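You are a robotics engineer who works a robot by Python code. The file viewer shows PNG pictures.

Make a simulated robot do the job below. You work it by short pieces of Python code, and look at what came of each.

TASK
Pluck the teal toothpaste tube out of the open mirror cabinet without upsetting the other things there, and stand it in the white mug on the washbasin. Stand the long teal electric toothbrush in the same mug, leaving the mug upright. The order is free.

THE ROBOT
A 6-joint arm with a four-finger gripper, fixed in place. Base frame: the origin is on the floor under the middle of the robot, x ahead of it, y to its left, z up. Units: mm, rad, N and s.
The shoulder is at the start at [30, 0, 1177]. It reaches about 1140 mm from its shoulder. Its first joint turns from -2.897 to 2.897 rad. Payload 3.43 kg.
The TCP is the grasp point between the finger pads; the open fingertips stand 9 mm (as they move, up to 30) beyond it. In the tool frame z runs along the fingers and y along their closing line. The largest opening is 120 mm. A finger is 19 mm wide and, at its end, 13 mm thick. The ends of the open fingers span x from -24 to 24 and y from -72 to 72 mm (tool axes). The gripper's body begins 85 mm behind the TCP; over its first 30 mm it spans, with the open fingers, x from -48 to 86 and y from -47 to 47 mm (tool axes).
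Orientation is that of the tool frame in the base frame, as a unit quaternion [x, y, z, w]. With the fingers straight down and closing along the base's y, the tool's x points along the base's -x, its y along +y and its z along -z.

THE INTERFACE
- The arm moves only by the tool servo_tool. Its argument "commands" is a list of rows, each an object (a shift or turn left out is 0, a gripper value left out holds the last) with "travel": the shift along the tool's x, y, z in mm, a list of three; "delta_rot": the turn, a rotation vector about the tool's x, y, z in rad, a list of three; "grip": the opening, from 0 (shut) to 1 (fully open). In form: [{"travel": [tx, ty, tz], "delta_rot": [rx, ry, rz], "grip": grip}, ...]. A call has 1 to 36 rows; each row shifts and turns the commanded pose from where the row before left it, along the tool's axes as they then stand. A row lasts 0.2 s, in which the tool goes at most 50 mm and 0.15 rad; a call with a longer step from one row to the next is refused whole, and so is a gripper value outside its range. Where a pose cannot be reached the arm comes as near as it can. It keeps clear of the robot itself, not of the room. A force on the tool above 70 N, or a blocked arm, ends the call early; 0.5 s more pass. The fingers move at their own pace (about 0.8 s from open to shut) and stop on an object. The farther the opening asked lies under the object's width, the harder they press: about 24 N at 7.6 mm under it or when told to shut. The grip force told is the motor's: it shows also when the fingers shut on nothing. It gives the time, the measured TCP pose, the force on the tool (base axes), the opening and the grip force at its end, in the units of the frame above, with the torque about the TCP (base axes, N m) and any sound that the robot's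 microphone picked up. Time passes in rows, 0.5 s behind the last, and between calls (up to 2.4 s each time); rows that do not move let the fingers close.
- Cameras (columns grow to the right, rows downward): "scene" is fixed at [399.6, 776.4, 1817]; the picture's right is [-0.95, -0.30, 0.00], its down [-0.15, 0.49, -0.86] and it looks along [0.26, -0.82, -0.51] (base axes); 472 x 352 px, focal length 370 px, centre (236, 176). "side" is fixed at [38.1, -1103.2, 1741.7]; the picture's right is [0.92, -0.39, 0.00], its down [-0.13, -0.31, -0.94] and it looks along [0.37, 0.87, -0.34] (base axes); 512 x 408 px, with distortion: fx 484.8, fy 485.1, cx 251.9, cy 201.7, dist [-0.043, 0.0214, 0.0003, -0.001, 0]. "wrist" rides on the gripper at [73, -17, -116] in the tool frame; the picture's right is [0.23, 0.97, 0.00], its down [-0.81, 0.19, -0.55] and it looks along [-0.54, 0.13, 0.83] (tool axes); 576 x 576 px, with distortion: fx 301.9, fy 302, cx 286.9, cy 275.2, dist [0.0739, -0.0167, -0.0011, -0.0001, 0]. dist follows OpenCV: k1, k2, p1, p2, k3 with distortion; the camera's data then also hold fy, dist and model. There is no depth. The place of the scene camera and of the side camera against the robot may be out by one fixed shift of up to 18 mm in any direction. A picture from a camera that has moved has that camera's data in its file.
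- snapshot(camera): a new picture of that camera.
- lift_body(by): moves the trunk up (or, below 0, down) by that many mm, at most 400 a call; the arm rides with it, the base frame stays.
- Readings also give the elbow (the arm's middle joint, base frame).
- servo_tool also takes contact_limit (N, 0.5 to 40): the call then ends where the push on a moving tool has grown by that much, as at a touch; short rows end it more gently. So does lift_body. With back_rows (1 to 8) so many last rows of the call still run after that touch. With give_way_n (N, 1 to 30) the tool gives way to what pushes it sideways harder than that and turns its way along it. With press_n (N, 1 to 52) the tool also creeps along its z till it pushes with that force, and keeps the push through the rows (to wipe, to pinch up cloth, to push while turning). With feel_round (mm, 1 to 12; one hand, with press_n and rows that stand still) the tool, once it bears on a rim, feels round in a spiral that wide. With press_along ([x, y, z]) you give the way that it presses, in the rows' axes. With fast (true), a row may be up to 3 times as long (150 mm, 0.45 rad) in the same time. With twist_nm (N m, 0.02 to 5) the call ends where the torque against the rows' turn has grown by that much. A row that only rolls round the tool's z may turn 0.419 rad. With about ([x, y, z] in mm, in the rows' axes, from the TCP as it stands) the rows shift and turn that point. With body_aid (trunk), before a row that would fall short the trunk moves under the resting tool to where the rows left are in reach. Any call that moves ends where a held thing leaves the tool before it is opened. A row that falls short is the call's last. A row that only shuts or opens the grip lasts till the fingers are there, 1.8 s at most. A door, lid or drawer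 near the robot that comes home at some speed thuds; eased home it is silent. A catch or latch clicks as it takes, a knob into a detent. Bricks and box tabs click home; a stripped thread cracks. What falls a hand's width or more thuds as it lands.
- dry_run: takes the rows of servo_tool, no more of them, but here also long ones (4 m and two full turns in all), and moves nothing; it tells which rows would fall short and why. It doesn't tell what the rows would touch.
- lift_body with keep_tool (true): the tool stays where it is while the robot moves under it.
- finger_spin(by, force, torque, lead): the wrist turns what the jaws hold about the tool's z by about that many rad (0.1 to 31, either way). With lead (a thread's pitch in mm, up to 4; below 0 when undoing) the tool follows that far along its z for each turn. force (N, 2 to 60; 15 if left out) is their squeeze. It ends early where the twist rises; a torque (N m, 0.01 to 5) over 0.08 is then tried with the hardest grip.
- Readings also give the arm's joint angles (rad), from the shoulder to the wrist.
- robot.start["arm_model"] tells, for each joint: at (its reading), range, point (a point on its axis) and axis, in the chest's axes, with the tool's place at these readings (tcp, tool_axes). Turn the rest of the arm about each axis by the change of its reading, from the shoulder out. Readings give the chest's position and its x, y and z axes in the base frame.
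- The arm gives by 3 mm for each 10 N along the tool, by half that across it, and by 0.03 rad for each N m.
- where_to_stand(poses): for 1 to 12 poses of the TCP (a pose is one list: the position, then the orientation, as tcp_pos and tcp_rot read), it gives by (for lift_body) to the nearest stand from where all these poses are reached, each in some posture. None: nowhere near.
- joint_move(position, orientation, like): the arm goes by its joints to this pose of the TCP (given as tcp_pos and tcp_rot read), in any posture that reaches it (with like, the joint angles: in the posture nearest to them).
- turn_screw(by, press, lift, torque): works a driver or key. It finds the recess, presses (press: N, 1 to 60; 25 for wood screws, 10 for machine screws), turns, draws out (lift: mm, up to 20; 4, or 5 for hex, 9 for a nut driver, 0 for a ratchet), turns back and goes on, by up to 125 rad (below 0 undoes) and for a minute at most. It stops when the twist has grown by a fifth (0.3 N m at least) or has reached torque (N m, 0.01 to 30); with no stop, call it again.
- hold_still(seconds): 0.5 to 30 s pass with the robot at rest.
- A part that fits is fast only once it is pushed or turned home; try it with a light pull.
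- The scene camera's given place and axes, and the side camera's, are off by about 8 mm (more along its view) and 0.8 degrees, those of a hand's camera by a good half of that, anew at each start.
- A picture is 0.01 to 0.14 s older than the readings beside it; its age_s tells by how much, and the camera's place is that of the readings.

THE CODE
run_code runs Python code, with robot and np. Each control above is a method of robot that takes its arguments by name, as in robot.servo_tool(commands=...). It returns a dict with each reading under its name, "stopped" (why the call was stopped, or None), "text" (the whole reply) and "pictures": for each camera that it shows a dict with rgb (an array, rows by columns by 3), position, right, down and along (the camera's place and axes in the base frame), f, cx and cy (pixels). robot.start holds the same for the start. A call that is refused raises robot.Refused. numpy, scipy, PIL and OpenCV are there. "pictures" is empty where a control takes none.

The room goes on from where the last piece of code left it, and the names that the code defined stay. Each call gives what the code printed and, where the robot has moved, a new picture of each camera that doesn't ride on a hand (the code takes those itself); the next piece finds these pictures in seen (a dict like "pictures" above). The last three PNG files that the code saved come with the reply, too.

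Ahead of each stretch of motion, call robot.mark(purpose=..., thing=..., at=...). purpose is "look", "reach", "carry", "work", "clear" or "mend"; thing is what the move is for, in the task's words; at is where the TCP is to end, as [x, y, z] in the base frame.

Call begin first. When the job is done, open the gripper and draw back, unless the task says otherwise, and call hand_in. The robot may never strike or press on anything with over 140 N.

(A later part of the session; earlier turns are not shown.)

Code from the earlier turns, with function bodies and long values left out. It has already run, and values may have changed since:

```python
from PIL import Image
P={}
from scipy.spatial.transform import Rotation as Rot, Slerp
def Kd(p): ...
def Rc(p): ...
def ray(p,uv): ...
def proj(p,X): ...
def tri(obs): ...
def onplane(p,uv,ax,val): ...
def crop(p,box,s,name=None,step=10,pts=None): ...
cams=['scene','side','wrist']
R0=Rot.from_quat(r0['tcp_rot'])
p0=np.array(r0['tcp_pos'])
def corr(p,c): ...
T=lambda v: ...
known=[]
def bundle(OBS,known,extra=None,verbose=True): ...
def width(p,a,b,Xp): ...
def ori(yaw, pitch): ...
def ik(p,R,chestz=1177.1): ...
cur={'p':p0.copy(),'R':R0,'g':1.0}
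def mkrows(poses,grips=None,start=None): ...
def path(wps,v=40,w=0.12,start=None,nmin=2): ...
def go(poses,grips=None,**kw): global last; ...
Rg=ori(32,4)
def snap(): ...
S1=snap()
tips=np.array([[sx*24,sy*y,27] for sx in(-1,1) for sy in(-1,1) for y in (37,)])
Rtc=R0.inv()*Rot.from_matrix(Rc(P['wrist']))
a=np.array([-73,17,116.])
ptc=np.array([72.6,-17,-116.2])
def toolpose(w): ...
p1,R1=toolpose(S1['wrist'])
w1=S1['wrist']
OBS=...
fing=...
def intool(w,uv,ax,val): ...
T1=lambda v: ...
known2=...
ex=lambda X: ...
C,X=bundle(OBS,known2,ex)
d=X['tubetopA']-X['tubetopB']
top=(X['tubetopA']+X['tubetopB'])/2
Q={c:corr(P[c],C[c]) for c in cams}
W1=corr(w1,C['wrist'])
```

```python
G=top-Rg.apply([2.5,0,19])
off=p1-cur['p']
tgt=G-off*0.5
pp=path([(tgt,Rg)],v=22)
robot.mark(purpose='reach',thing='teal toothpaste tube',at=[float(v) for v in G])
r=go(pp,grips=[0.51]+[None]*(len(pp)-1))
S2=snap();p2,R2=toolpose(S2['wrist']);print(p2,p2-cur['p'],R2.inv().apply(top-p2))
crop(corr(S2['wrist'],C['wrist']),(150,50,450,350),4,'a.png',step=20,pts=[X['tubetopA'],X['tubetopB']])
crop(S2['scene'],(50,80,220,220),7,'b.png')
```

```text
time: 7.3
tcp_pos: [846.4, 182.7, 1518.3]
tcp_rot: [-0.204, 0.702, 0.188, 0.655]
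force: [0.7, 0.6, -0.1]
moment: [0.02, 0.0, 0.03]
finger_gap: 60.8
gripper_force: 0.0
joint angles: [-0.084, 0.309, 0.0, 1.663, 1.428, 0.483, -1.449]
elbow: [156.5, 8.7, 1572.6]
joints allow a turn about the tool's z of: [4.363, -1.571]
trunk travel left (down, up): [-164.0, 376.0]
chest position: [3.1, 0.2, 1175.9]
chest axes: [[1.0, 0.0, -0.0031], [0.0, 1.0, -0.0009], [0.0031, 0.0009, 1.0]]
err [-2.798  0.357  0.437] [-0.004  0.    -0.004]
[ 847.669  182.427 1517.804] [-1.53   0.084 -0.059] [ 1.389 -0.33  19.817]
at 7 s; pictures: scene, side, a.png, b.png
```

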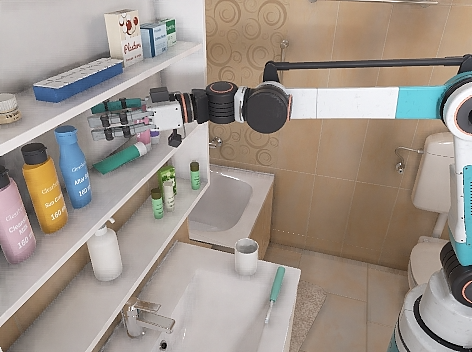

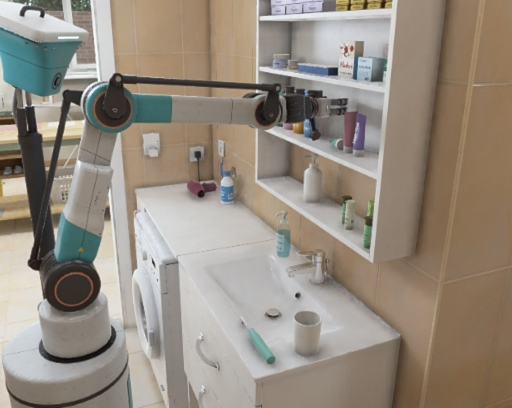

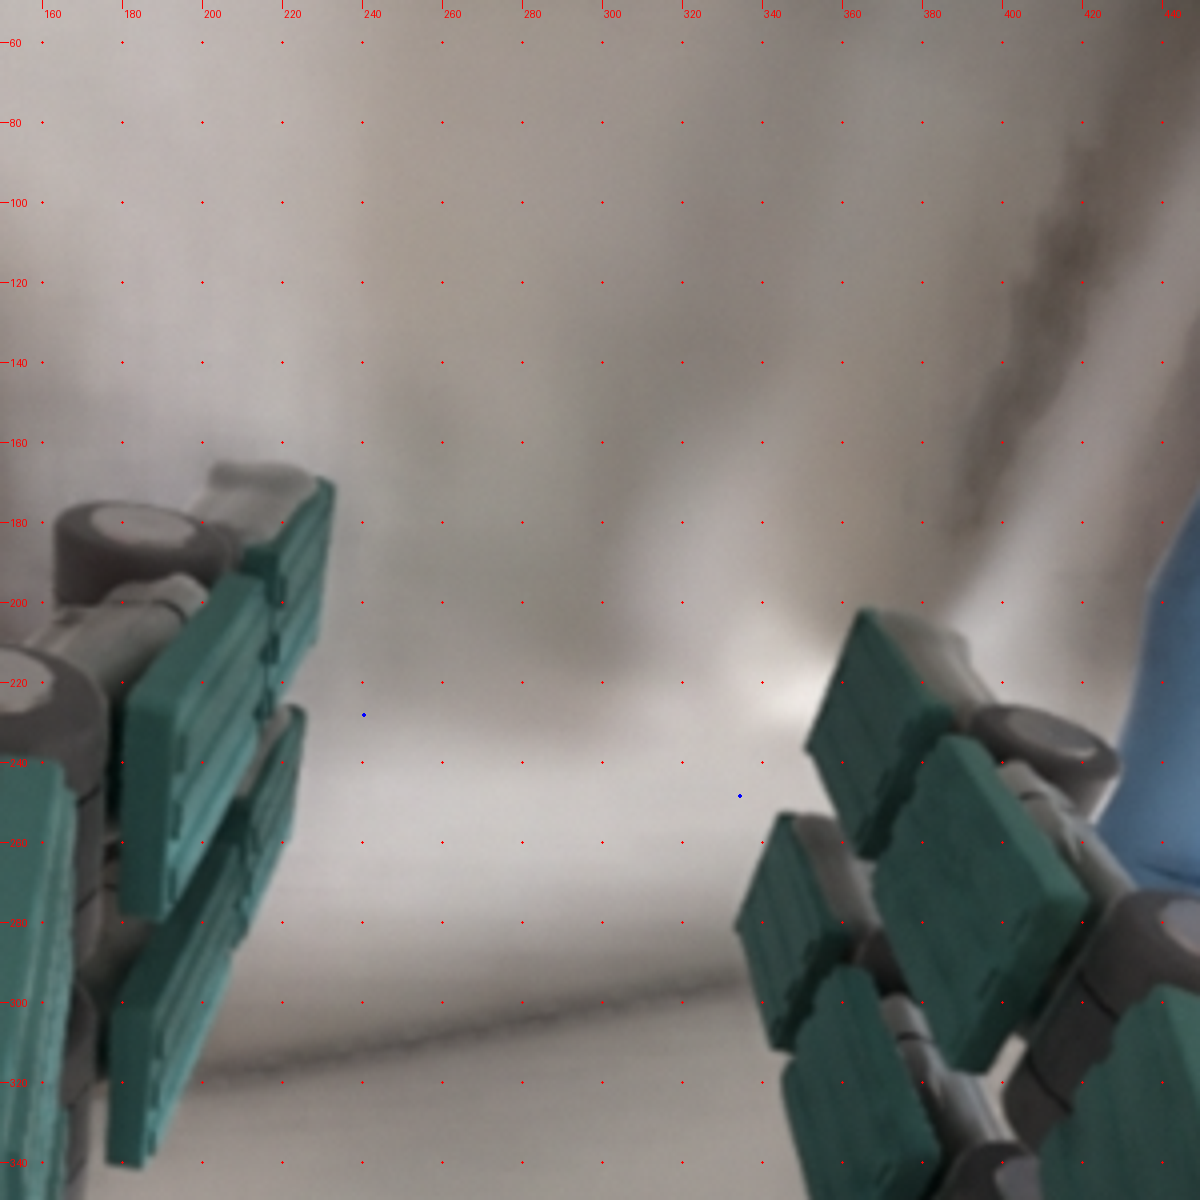

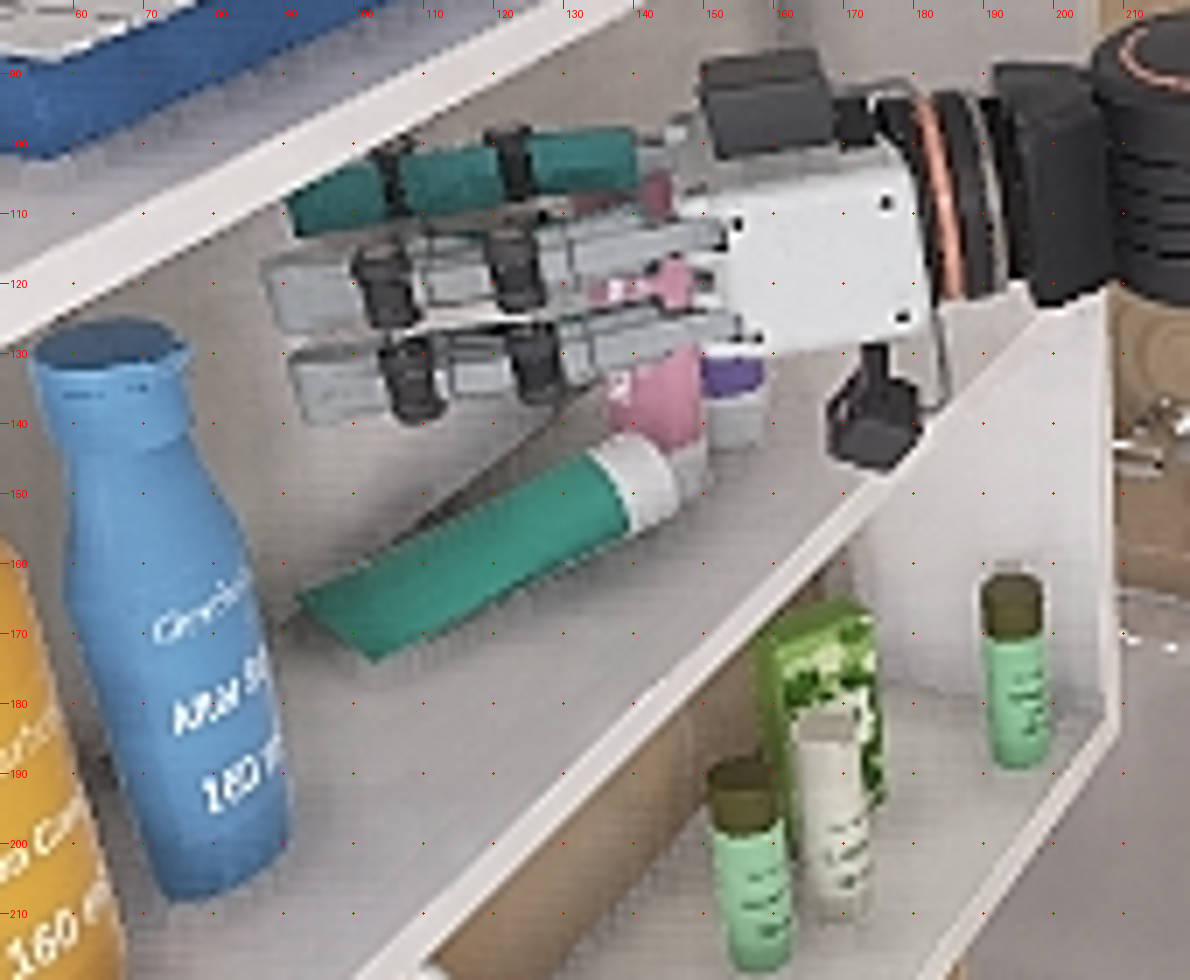

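```python
S3=snap()
crop(S3['scene'],(75,125,175,195),13,'a.png')
crop(S3['side'],(295,110,375,175),15,'b.png')
crop(S3['wrist'],(0,0,576,576),2,'c.png',step=50)
```

```text
at 7 s; pictures: a.png, b.png, c.png
```

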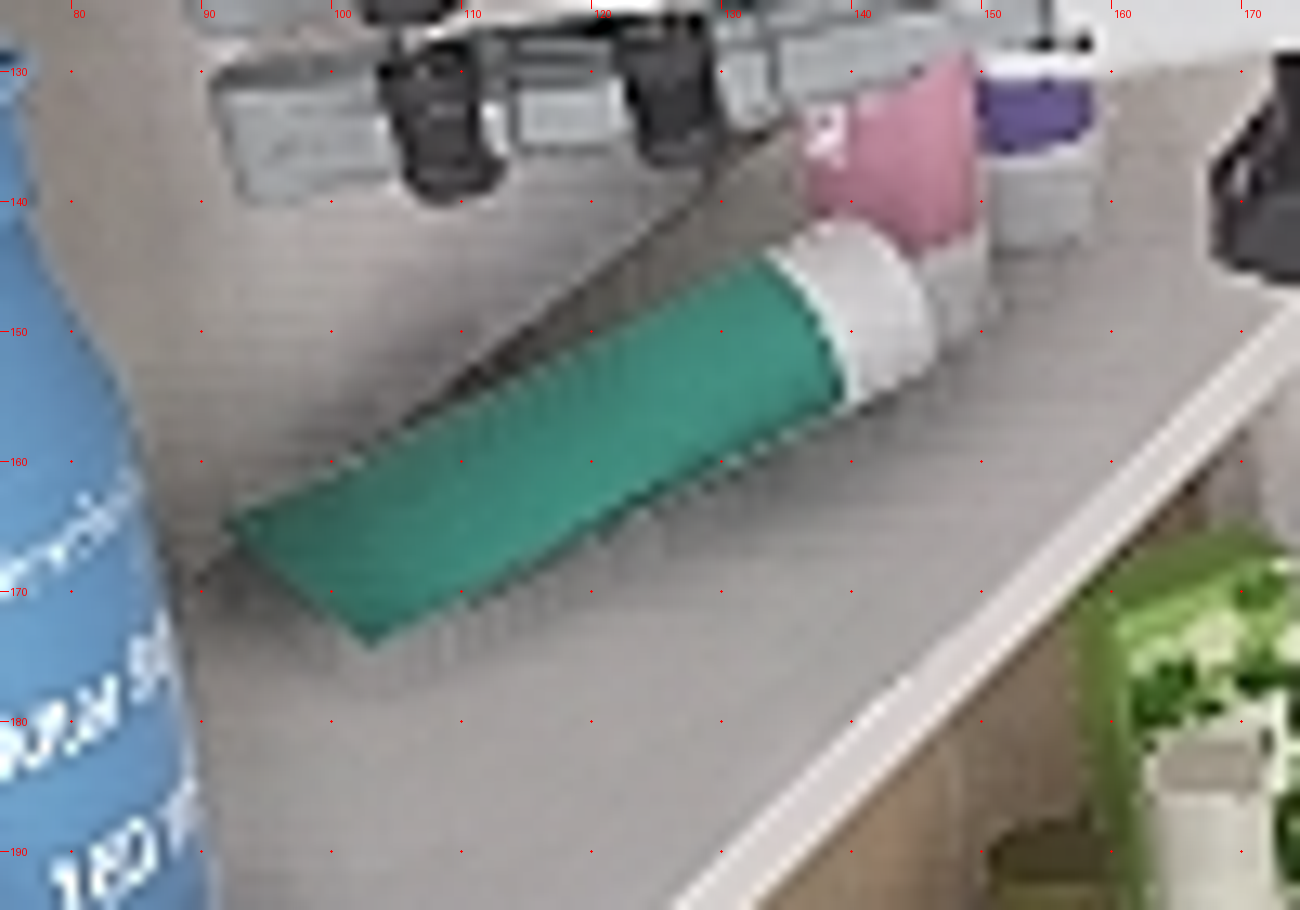

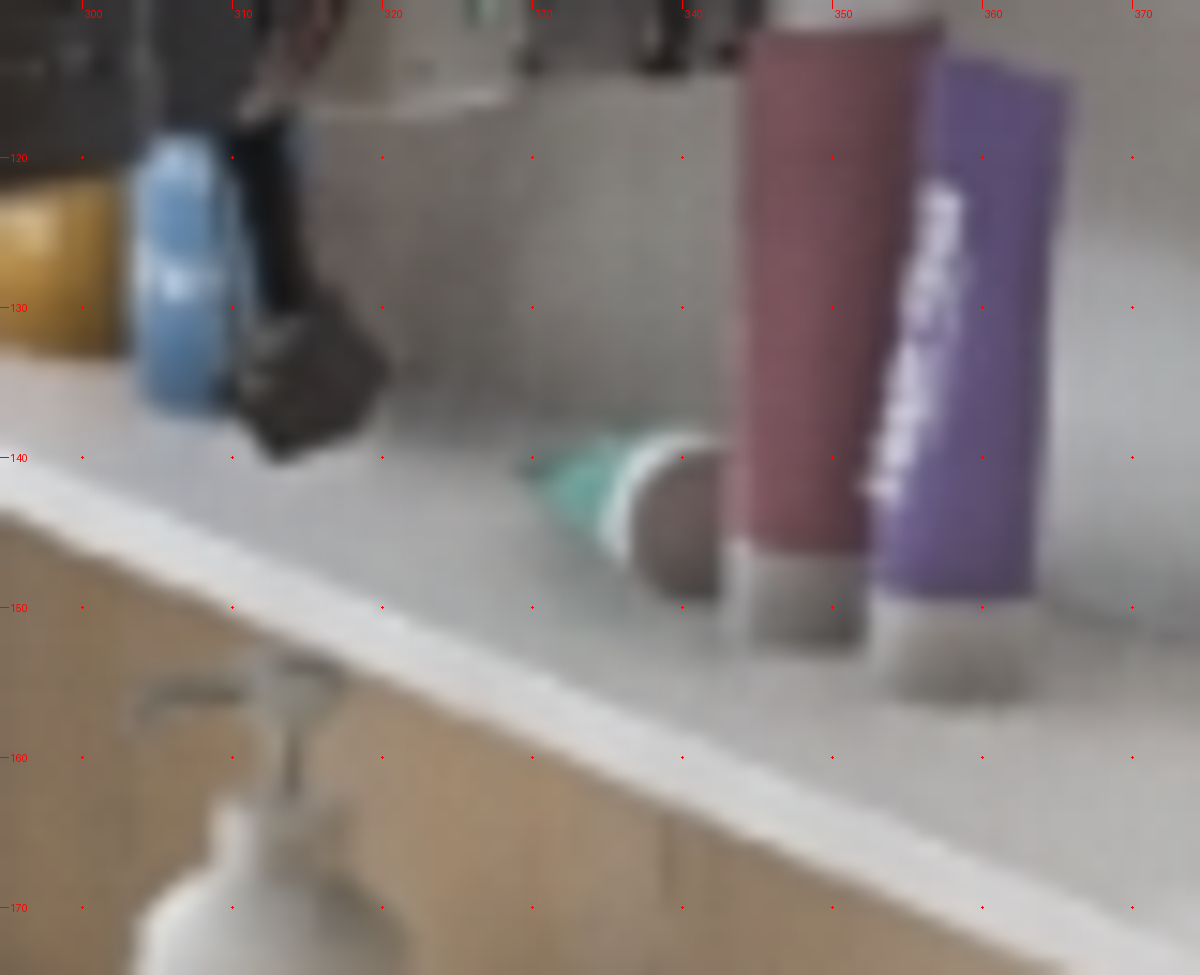

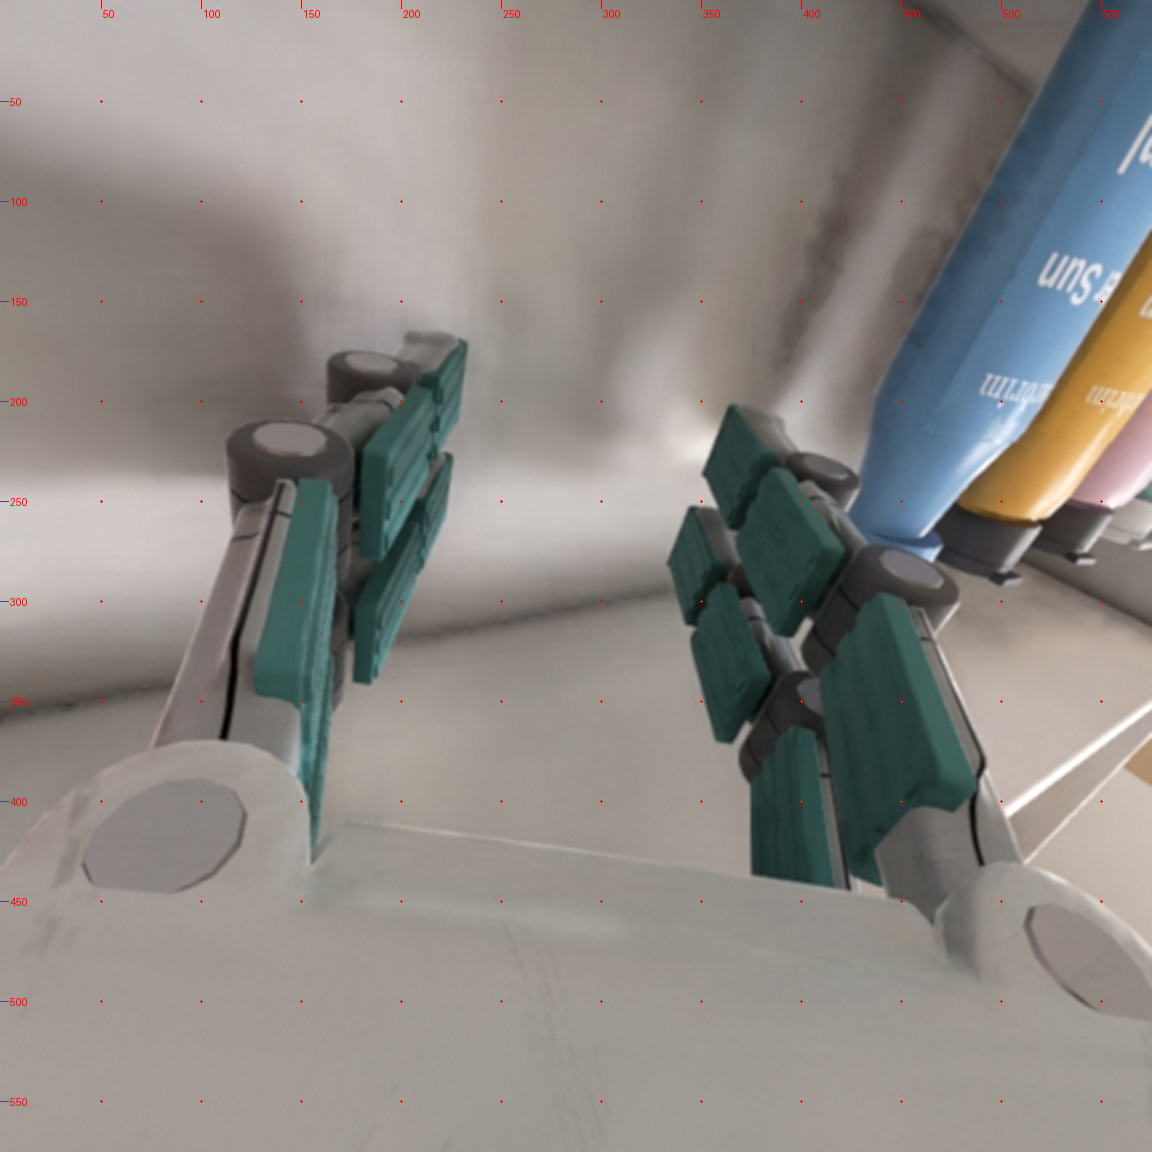

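```python
sc,sd=Q['scene'],Q['side']
print('cornerF',tri([(sc,(103,174.5)),(sd,(328.5,140.7))]),onplane(sc,(103,174.5),2,1397))
print('cornerB',onplane(sc,(91.3,165),2,1397),onplane(sc,(91.3,165),2,1402))
print('capend',tri([(sc,(141.5,147.5)),(sd,(341.7,144.3))]))
print('junction',tri([(sc,(135.5,151)),(sd,(340,143.7))]))
W2=corr(S3['wrist'],C['wrist'])
for uv in [(30,353),(220,317),(320,297)]: print(onplane(W2,uv,2,1593))
for k,(xy,uv) in {'a':((24,-30.4),(233.3,171)),'b':((24,30.4),(364.7,201)),'c':((5,30.4),(350.7,236)),'d':((-24,30.4),(333,281)),'e':((-5,-30.4),(226,227))}.items(): print(xy,intool(S3['wrist'],uv,1,xy[1]),intool(S3['wrist'],uv,2,27.5))
a=crop(P['scene'],(0,80,220,280),4);b=crop(S3['scene'],(0,80,220,280),4)
Image.blend(a,b,.5).save('a.png')
crop(corr(S3['scene'],C['scene']),(130,60,330,170),7,'b.png')
crop(corr(S3['side'],C['side']),(220,70,380,170),8,'c.png')
```

```text
cornerF (array([ 862.164,  206.788, 1397.572]), [0.1, 0.1]) [ 862.614  206.166 1397.   ]
cornerB [ 912.138  178.18  1397.   ] [ 905.748  185.56  1402.   ]
capend (array([ 834.241,   89.179, 1412.294]), [0.8, 0.8])
junction (array([ 840.081,  106.872, 1410.203]), [0.4, 0.4])
[ 905.245   90.392 1593.   ]
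[ 904.705  185.019 1593.   ]
[ 905.989  275.432 1593.   ]
(24, -30.4) [ 25.015 -30.4    24.24 ] [ 24.047 -30.76   27.5  ]
(24, 30.4) [24.715 30.4   27.201] [24.628 30.5   27.5  ]
(5, 30.4) [ 6.28  30.4   27.399] [ 6.237 30.434 27.5  ]
(-24, 30.4) [-21.836  30.4    27.447] [-21.869  30.418  27.5  ]
(-5, -30.4) [ -1.436 -30.4    23.72 ] [ -3.312 -30.819  27.5  ]
at 7 s; pictures: a.png, b.png, c.png
```

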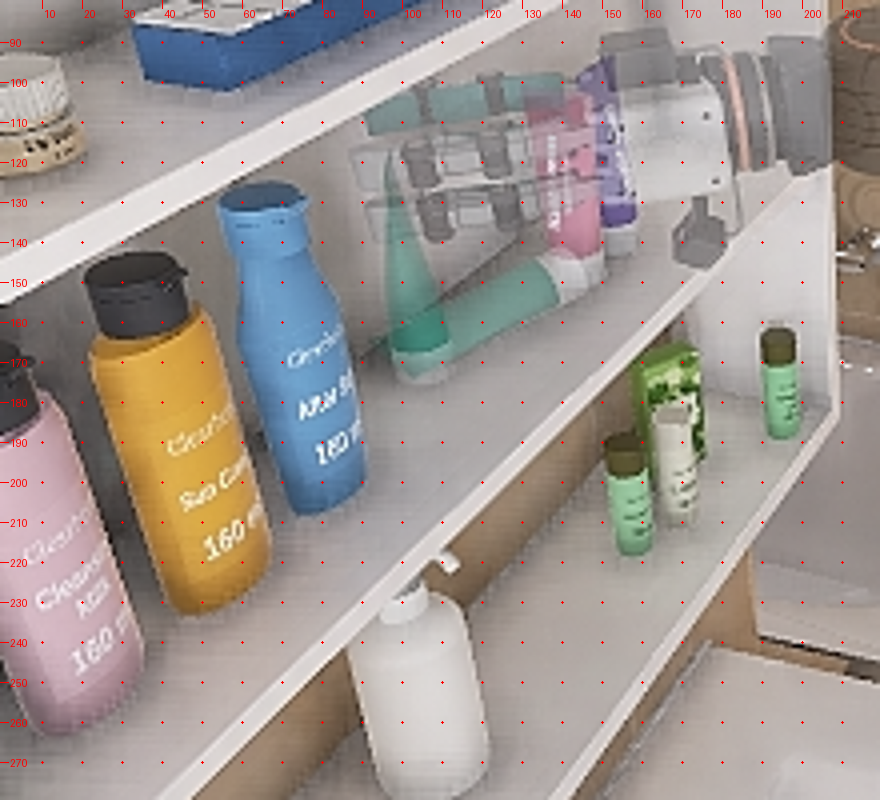

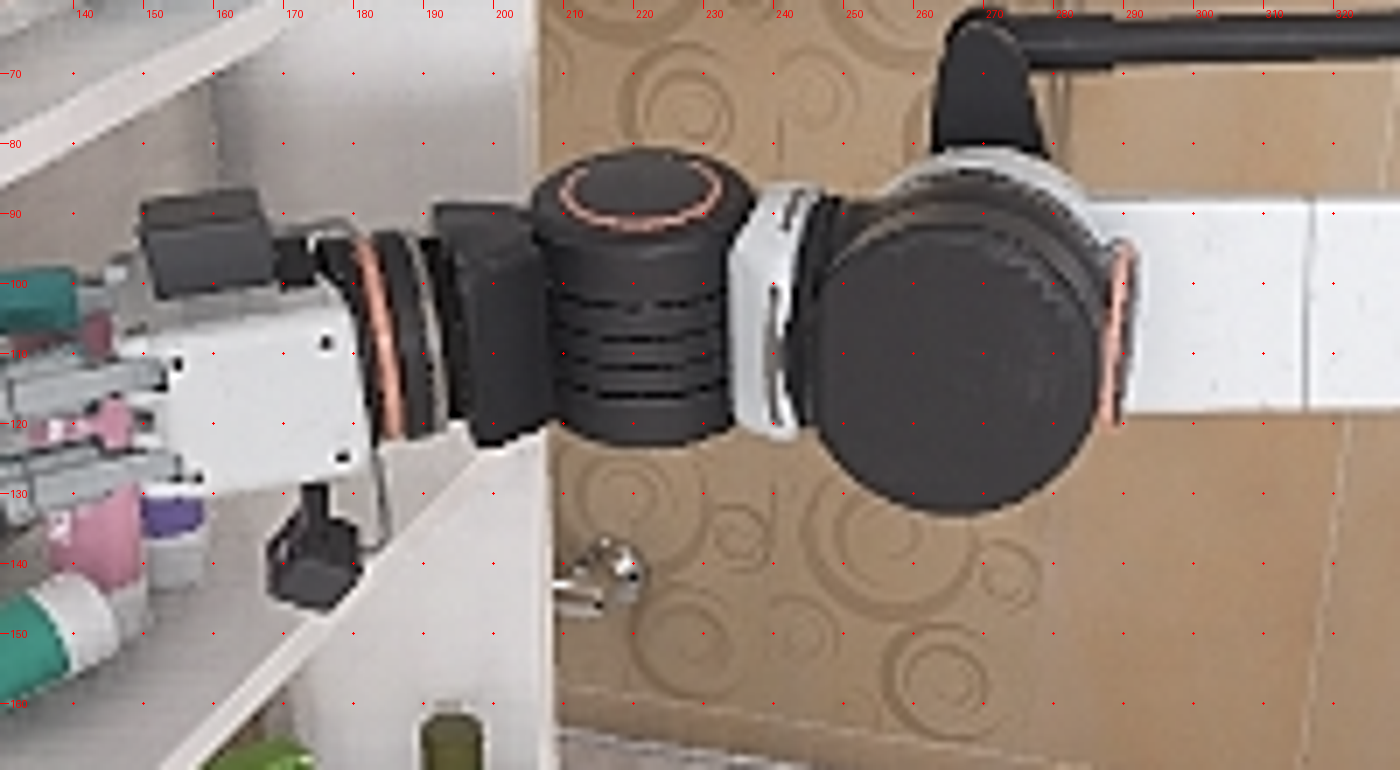

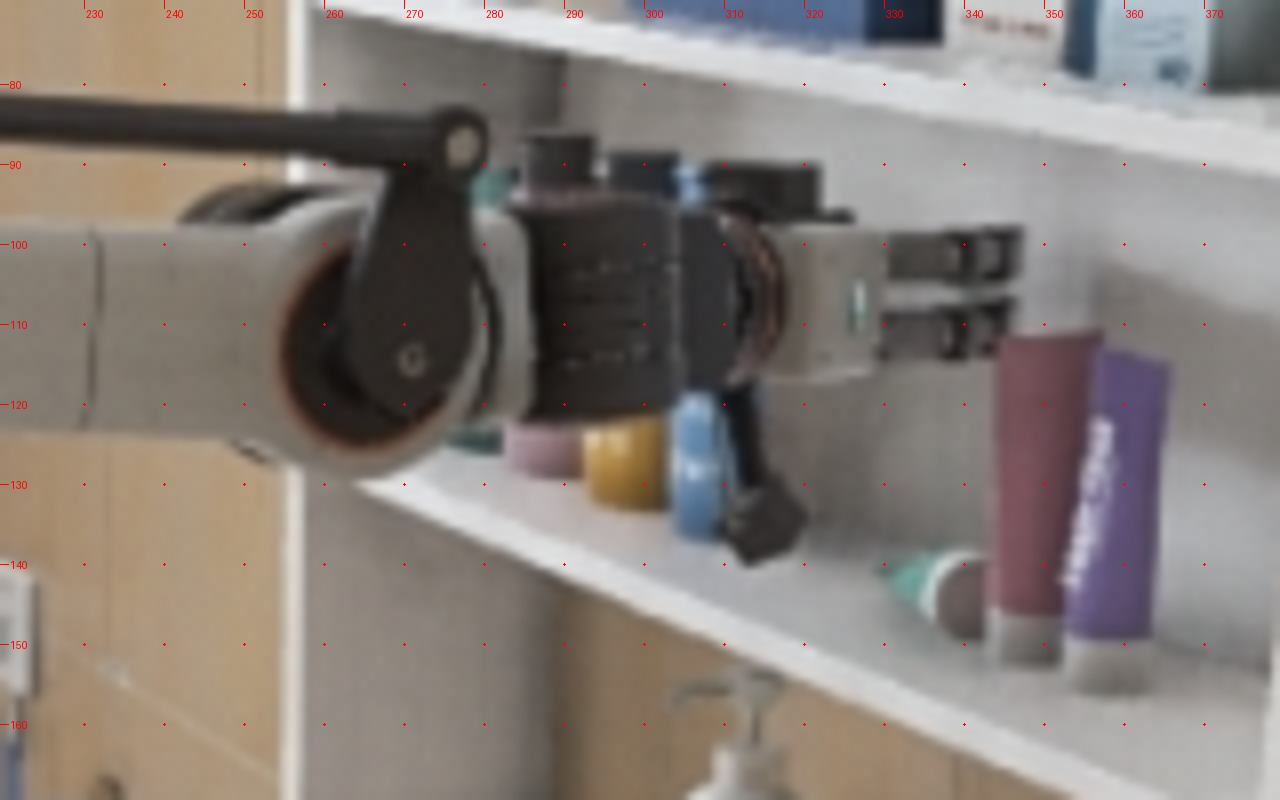

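```python
def boxpts(x,y,z,d=6):
    g=[np.linspace(a,b,max(2,int(abs(b-a)/d)+1)) for a,b in (x,y,z)]
    return np.array(np.meshgrid(*g)).reshape(3,-1).T
def tipz(g): return -30+np.sqrt(3600-(g/2-14)**2)
def hand(g):
    t=tipz(g);L=[]
    for s in(-1,1):
        L+=[boxpts((-24,24),(s*g/2,s*(g/2+13)),(t-27,t)),boxpts((-27,27),(s*g/2,s*(g/2+22)),(t-72,t-25)),boxpts((-25,25),(s*min(g/2,14),s*max(g/2+20,40)),(-85,t-72))]
    L+=[boxpts((-29,29),(-47,47),(-155,-85)),boxpts((-50,-29),(-28,28),(-130,-88)),boxpts((29,92),(-36,2),(-138,-100)),boxpts((-42,42),(-42,42),(-280,-155),10)]
    return np.vstack(L)
def dbox(Pn,lo,hi):
    q=np.maximum(np.array(lo)-Pn,Pn-np.array(hi)); return (np.linalg.norm(np.maximum(q,0),axis=1)+np.minimum(q.max(1),0)).min()
OB={'wall':([905,-900,0],[1000,900,2500]),'shelf':([774,-185,1381],[905,620,1395]),'upper':([774,-185,1593],[905,620,2000]),'low':([772,-185,1160],[905,620,1340]),'cabside':([771,-185,1160],[905,-164,2000]),
'pink':([818,48,1395],[866,82,1516]),'blue':([822,276,1395],[862,520,1548]),'basin':([441,-174,0],[905,610,890]),'tap':([700,180,890],[880,240,1020])}
def clear(poses,g):
    out={}
    for i,(p,R) in enumerate(poses):
        H=R.apply(hand(g if np.isscalar(g) else g[i]))+p
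        for k,(lo,hi) in OB.items(): out[k]=min(out.get(k,1e9),round(float(dbox(H,lo,hi)),1))
    return out
TIP=np.array([24,0,28.3])
def bytip(t,R): return (np.array(t,float)-R.apply(TIP),R)
pp=path([bytip([862,184,1466],ori(19,17)),bytip([868,172,1438],ori(5,22)),bytip([881,169.5,1421],ori(0,22))],v=7,w=0.05)
print(len(pp),clear([(cur['p'],cur['R'])],61),clear(pp[:4],61),clear(pp[4:],20),clear(pp[-1:],0))
for p,R in pp[::3]: print(p,ik(p,R))
print(robot.dry_run(commands=mkrows(pp))['text'])
```

```text
17 {'wall': 7.9, 'shelf': 38.1, 'upper': 17.5, 'low': 93.1, 'cabside': 210.3, 'pink': 18.1, 'blue': 41.2, 'basin': 543.1, 'tap': 416.4} {'wall': 8.5, 'shelf': 38.4, 'upper': 16.1, 'low': 93.4, 'cabside': 212.8, 'pink': 19.1, 'blue': 41.3, 'basin': 543.4, 'tap': 416.7} {'wall': 4.6, 'shelf': 25.4, 'upper': 16.2, 'low': 74.9, 'cabside': 241.6, 'pink': 37.9, 'blue': 61.5, 'basin': 516.0, 'tap': 386.1} {'wall': 6.0, 'shelf': 26.0, 'upper': 45.7, 'low': 74.9, 'cabside': 286.5, 'pink': 46.2, 'blue': 65.0, 'basin': 516.0, 'tap': 386.1}
[ 848.581  182.218 1517.246] [-0.091  0.323  1.662  1.392  0.464 -1.41 ]
[ 844.537  180.575 1509.942] [-0.124  0.295  1.632  1.08   0.373 -1.102]
[ 843.075  178.014 1499.415] [-0.163  0.287  1.597  0.584  0.334 -0.608]
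[ 845.102  174.012 1486.001] [-0.207  0.293  1.594  0.038  0.337 -0.038]
[ 851.178  170.423 1470.063] [-0.249  0.322  1.598 -0.388  0.417  0.421]
[ 862.313  169.512 1455.43 ] [-0.27   0.359  1.623 -0.57   0.461  0.621]
every row is in reach
at 7 s; pictures: scene, side
```

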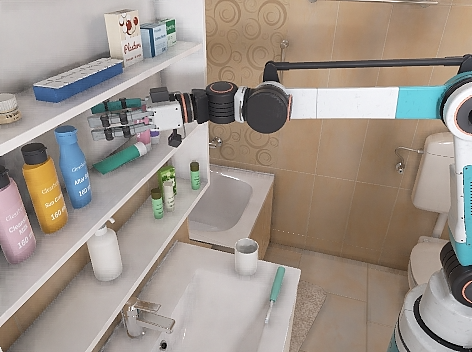

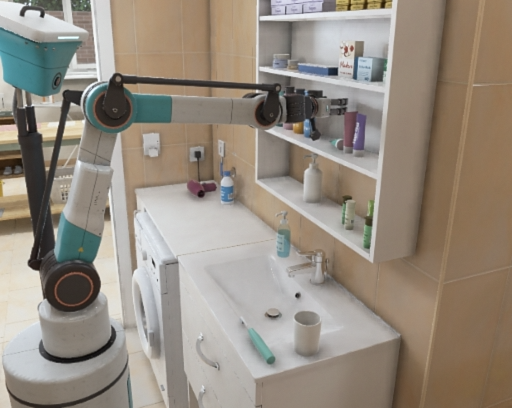

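```python
pp=path([bytip([861,190,1468],ori(19,17)),bytip([868,174,1439],ori(5,22)),bytip([881,169.5,1421],ori(0,22))],v=4.5,w=0.028)
print(len(pp),clear(pp[:4],61),clear(pp[4:],10))
robot.mark(purpose='mend',thing='teal toothpaste tube',at=[float(v) for v in pp[-1][0]])
r=go(pp,grips=[0.0]+[None]*(len(pp)-1))
def look(boxs=((70,100,190,200),(295,95,375,175)),pts=None):
    S=snap();p,R=toolpose(S['wrist']);S['p'],S['R']=p,R
    print('tcp',p,'err',p-cur['p'],'tip',p+R.apply(TIP))
    for c in cams: S[c+'c']=corr(S[c],C[c])
    crop(S['scenec'],boxs[0],1100//(boxs[0][2]-boxs[0][0]),'a.png',pts=pts)
    crop(S['sidec'],boxs[1],1000//(boxs[1][2]-boxs[1][0]),'b.png',pts=pts)
    crop(S['wristc'],(0,0,576,460),2,'c.png',step=50,pts=pts)
    return S
S4=look()
```

```text
28 {'wall': 8.3, 'shelf': 38.4, 'upper': 15.5, 'low': 93.4, 'cabside': 211.9, 'pink': 18.8, 'blue': 40.3, 'basin': 543.4, 'tap': 416.6} {'wall': 5.1, 'shelf': 25.6, 'upper': 15.0, 'low': 74.9, 'cabside': 231.3, 'pink': 33.8, 'blue': 62.0, 'basin': 516.0, 'tap': 386.1}
time: 13.3
tcp_pos: [861.8, 169.3, 1454.5]
tcp_rot: [-0.003, 0.83, 0.0, 0.557]
force: [-0.7, 0.0, -0.2]
moment: [0.01, -0.04, 0.01]
finger_gap: 0.0
gripper_force: 18.4
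joint angles: [-0.271, 0.344, 0.0, 1.62, -0.578, 0.464, 0.628]
elbow: [163.7, 37.7, 1568.1]
joints allow a turn about the tool's z of: [2.269, -3.665]
trunk travel left (down, up): [-164.0, 376.0]
chest position: [3.2, 0.6, 1175.9]
chest axes: [[1.0, 0.0, -0.0032], [0.0, 1.0, -0.0013], [0.0032, 0.0013, 1.0]]
err [-1.951 -0.2    0.646] [-0.003  0.005 -0.005]
tcp [ 861.042  169.213 1455.194] err [-2.709 -0.287  1.34 ] tip [ 878.188  169.148 1422.287]
at 13 s; pictures: scene, side, a.png, b.png, c.png
```

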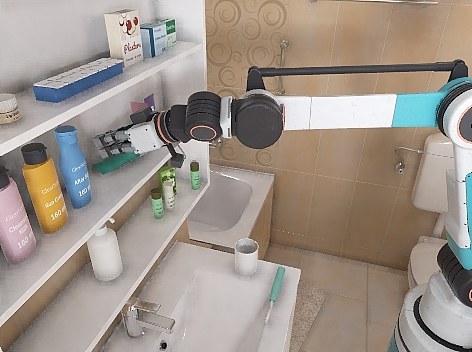

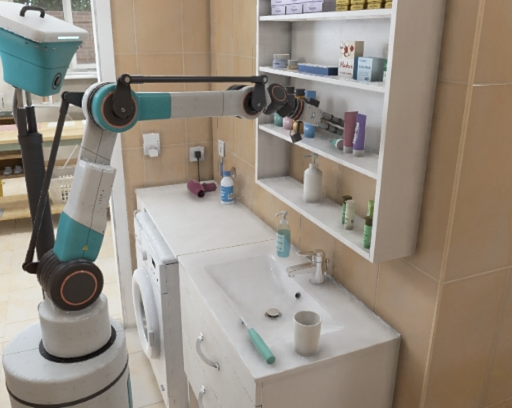

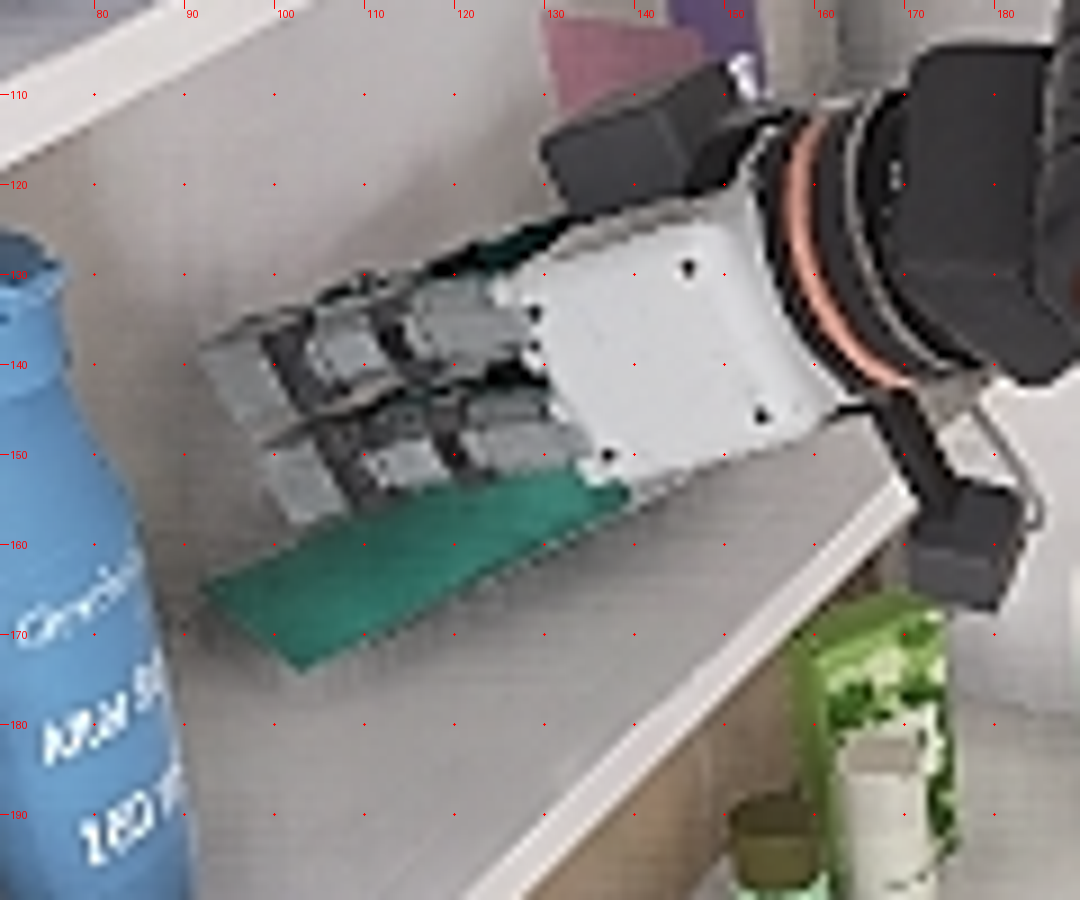

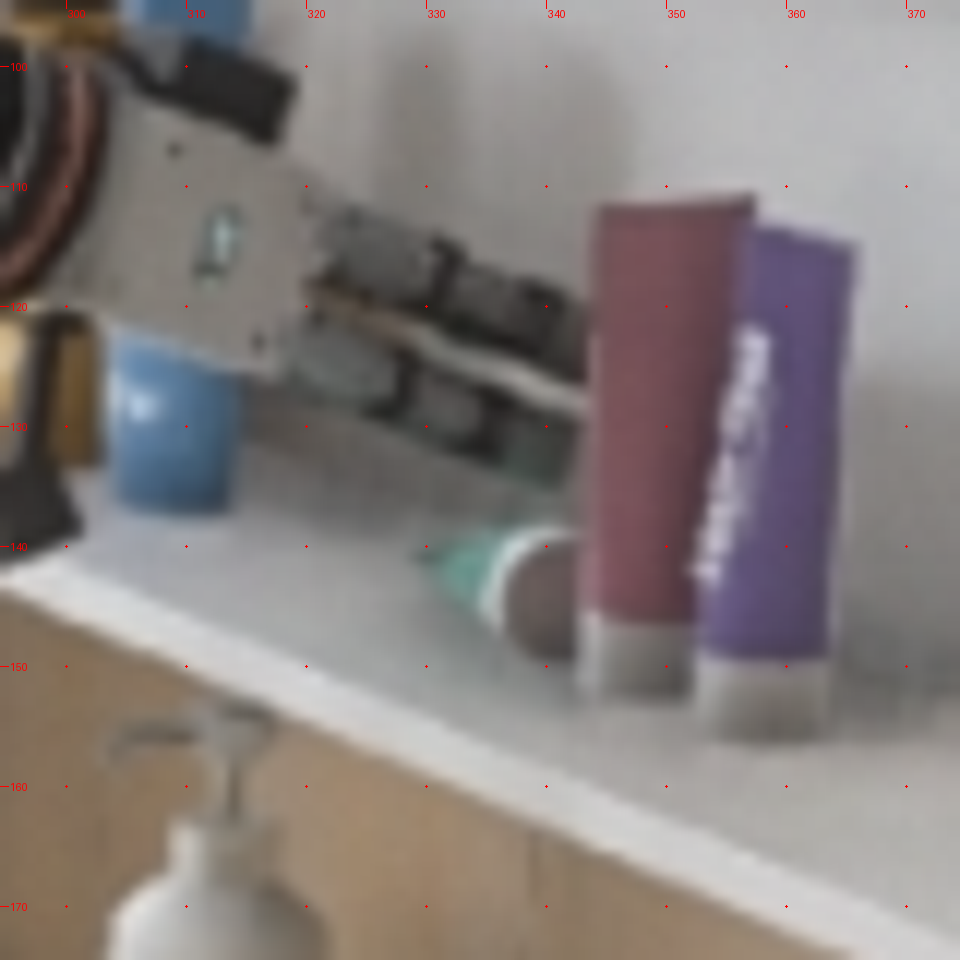

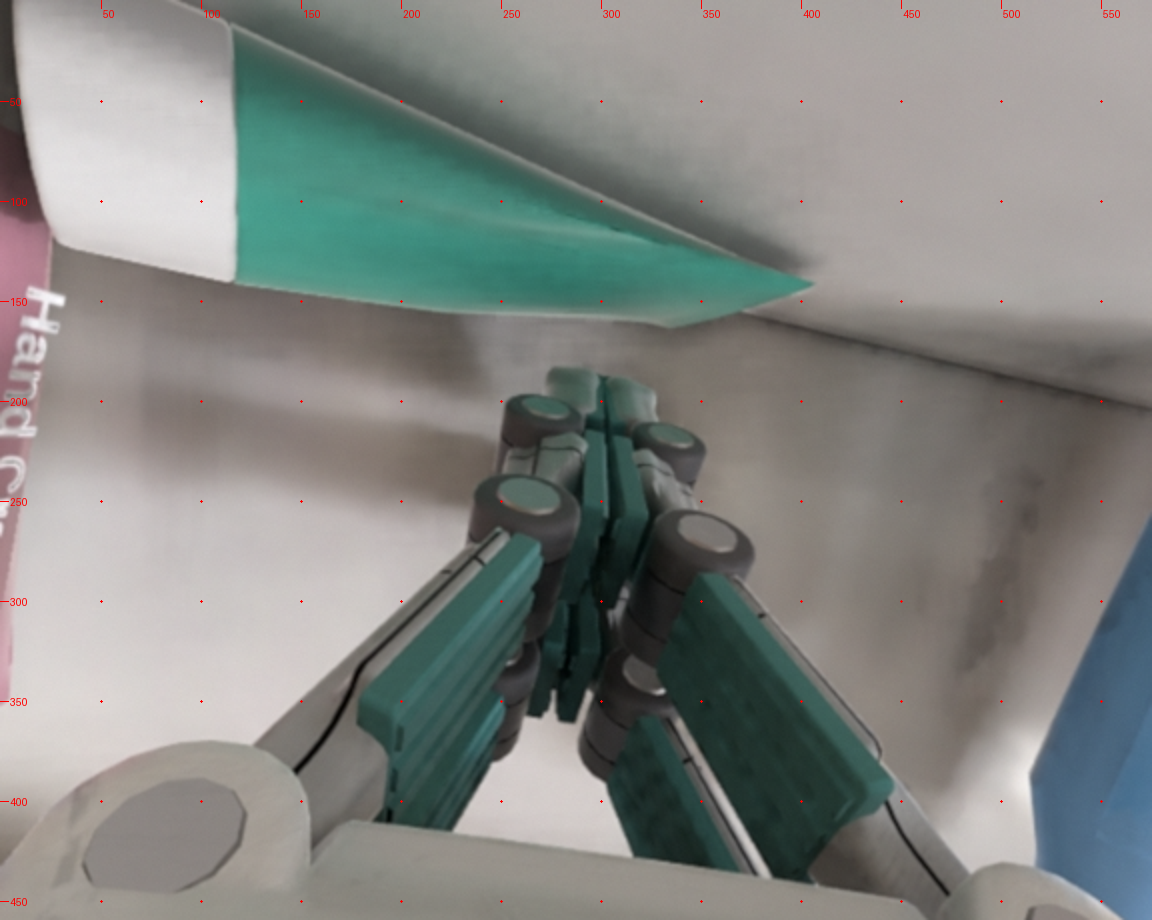

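```python
print(tri([(sc,(103,174.5)),(S4['wristc'],(406.5,141.5)),(sd,(328.5,140.7))]),tri([(sc,(91.3,165)),(S4['wristc'],(334,163))]))
t0=cur['p']+cur['R'].apply(TIP)
pp=[bytip(t0+[min(i,3)*1.0,0,-1.3*i],cur['R']) for i in range(1,17)]
robot.mark(purpose='mend',thing='teal toothpaste tube',at=[float(v) for v in pp[-1][0]])
r=go(pp,contact_limit=2.5)
S5=look()
```

```text
(array([ 862.402,  205.884, 1397.554]), [0.6, 0.9, 0.7]) (array([ 904.506,  186.95 , 1403.442]), [0.4, 0.4])
time: 16.3
tcp_pos: [862.8, 170.5, 1441.0]
tcp_rot: [-0.003, 0.83, 0.0, 0.557]
force: [0.0, -1.2, -0.1]
moment: [0.02, 0.0, 0.0]
finger_gap: 0.0
gripper_force: 19.0
joint angles: [-0.271, 0.353, 0.0, 1.655, -0.578, 0.464, 0.628]
elbow: [169.9, 40.1, 1565.7]
joints allow a turn about the tool's z of: [2.269, -3.665]
trunk travel left (down, up): [-164.0, 376.0]
chest position: [3.1, 0.7, 1175.9]
chest axes: [[1.0, 0.0, -0.0032], [0.0, 1.0, -0.0013], [0.0032, 0.0013, 1.0]]
stopped in row 13: the force on the tool changed by as much as was asked; the commanded pose now lies on the row's line, as far along as the tool got
err [-3.951  1.     7.946] [-0.003  0.005 -0.005]
STOPPED stopped in row 13: the force on the tool changed by as much as was asked; the commanded pose now lies on the row's line, as far along as the tool got
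tcp [ 864.853  170.537 1441.188] err [2.053 0.037 0.188] tip [ 881.998  170.459 1408.281]
at 16 s; pictures: scene, side, a.png, b.png, c.png
```

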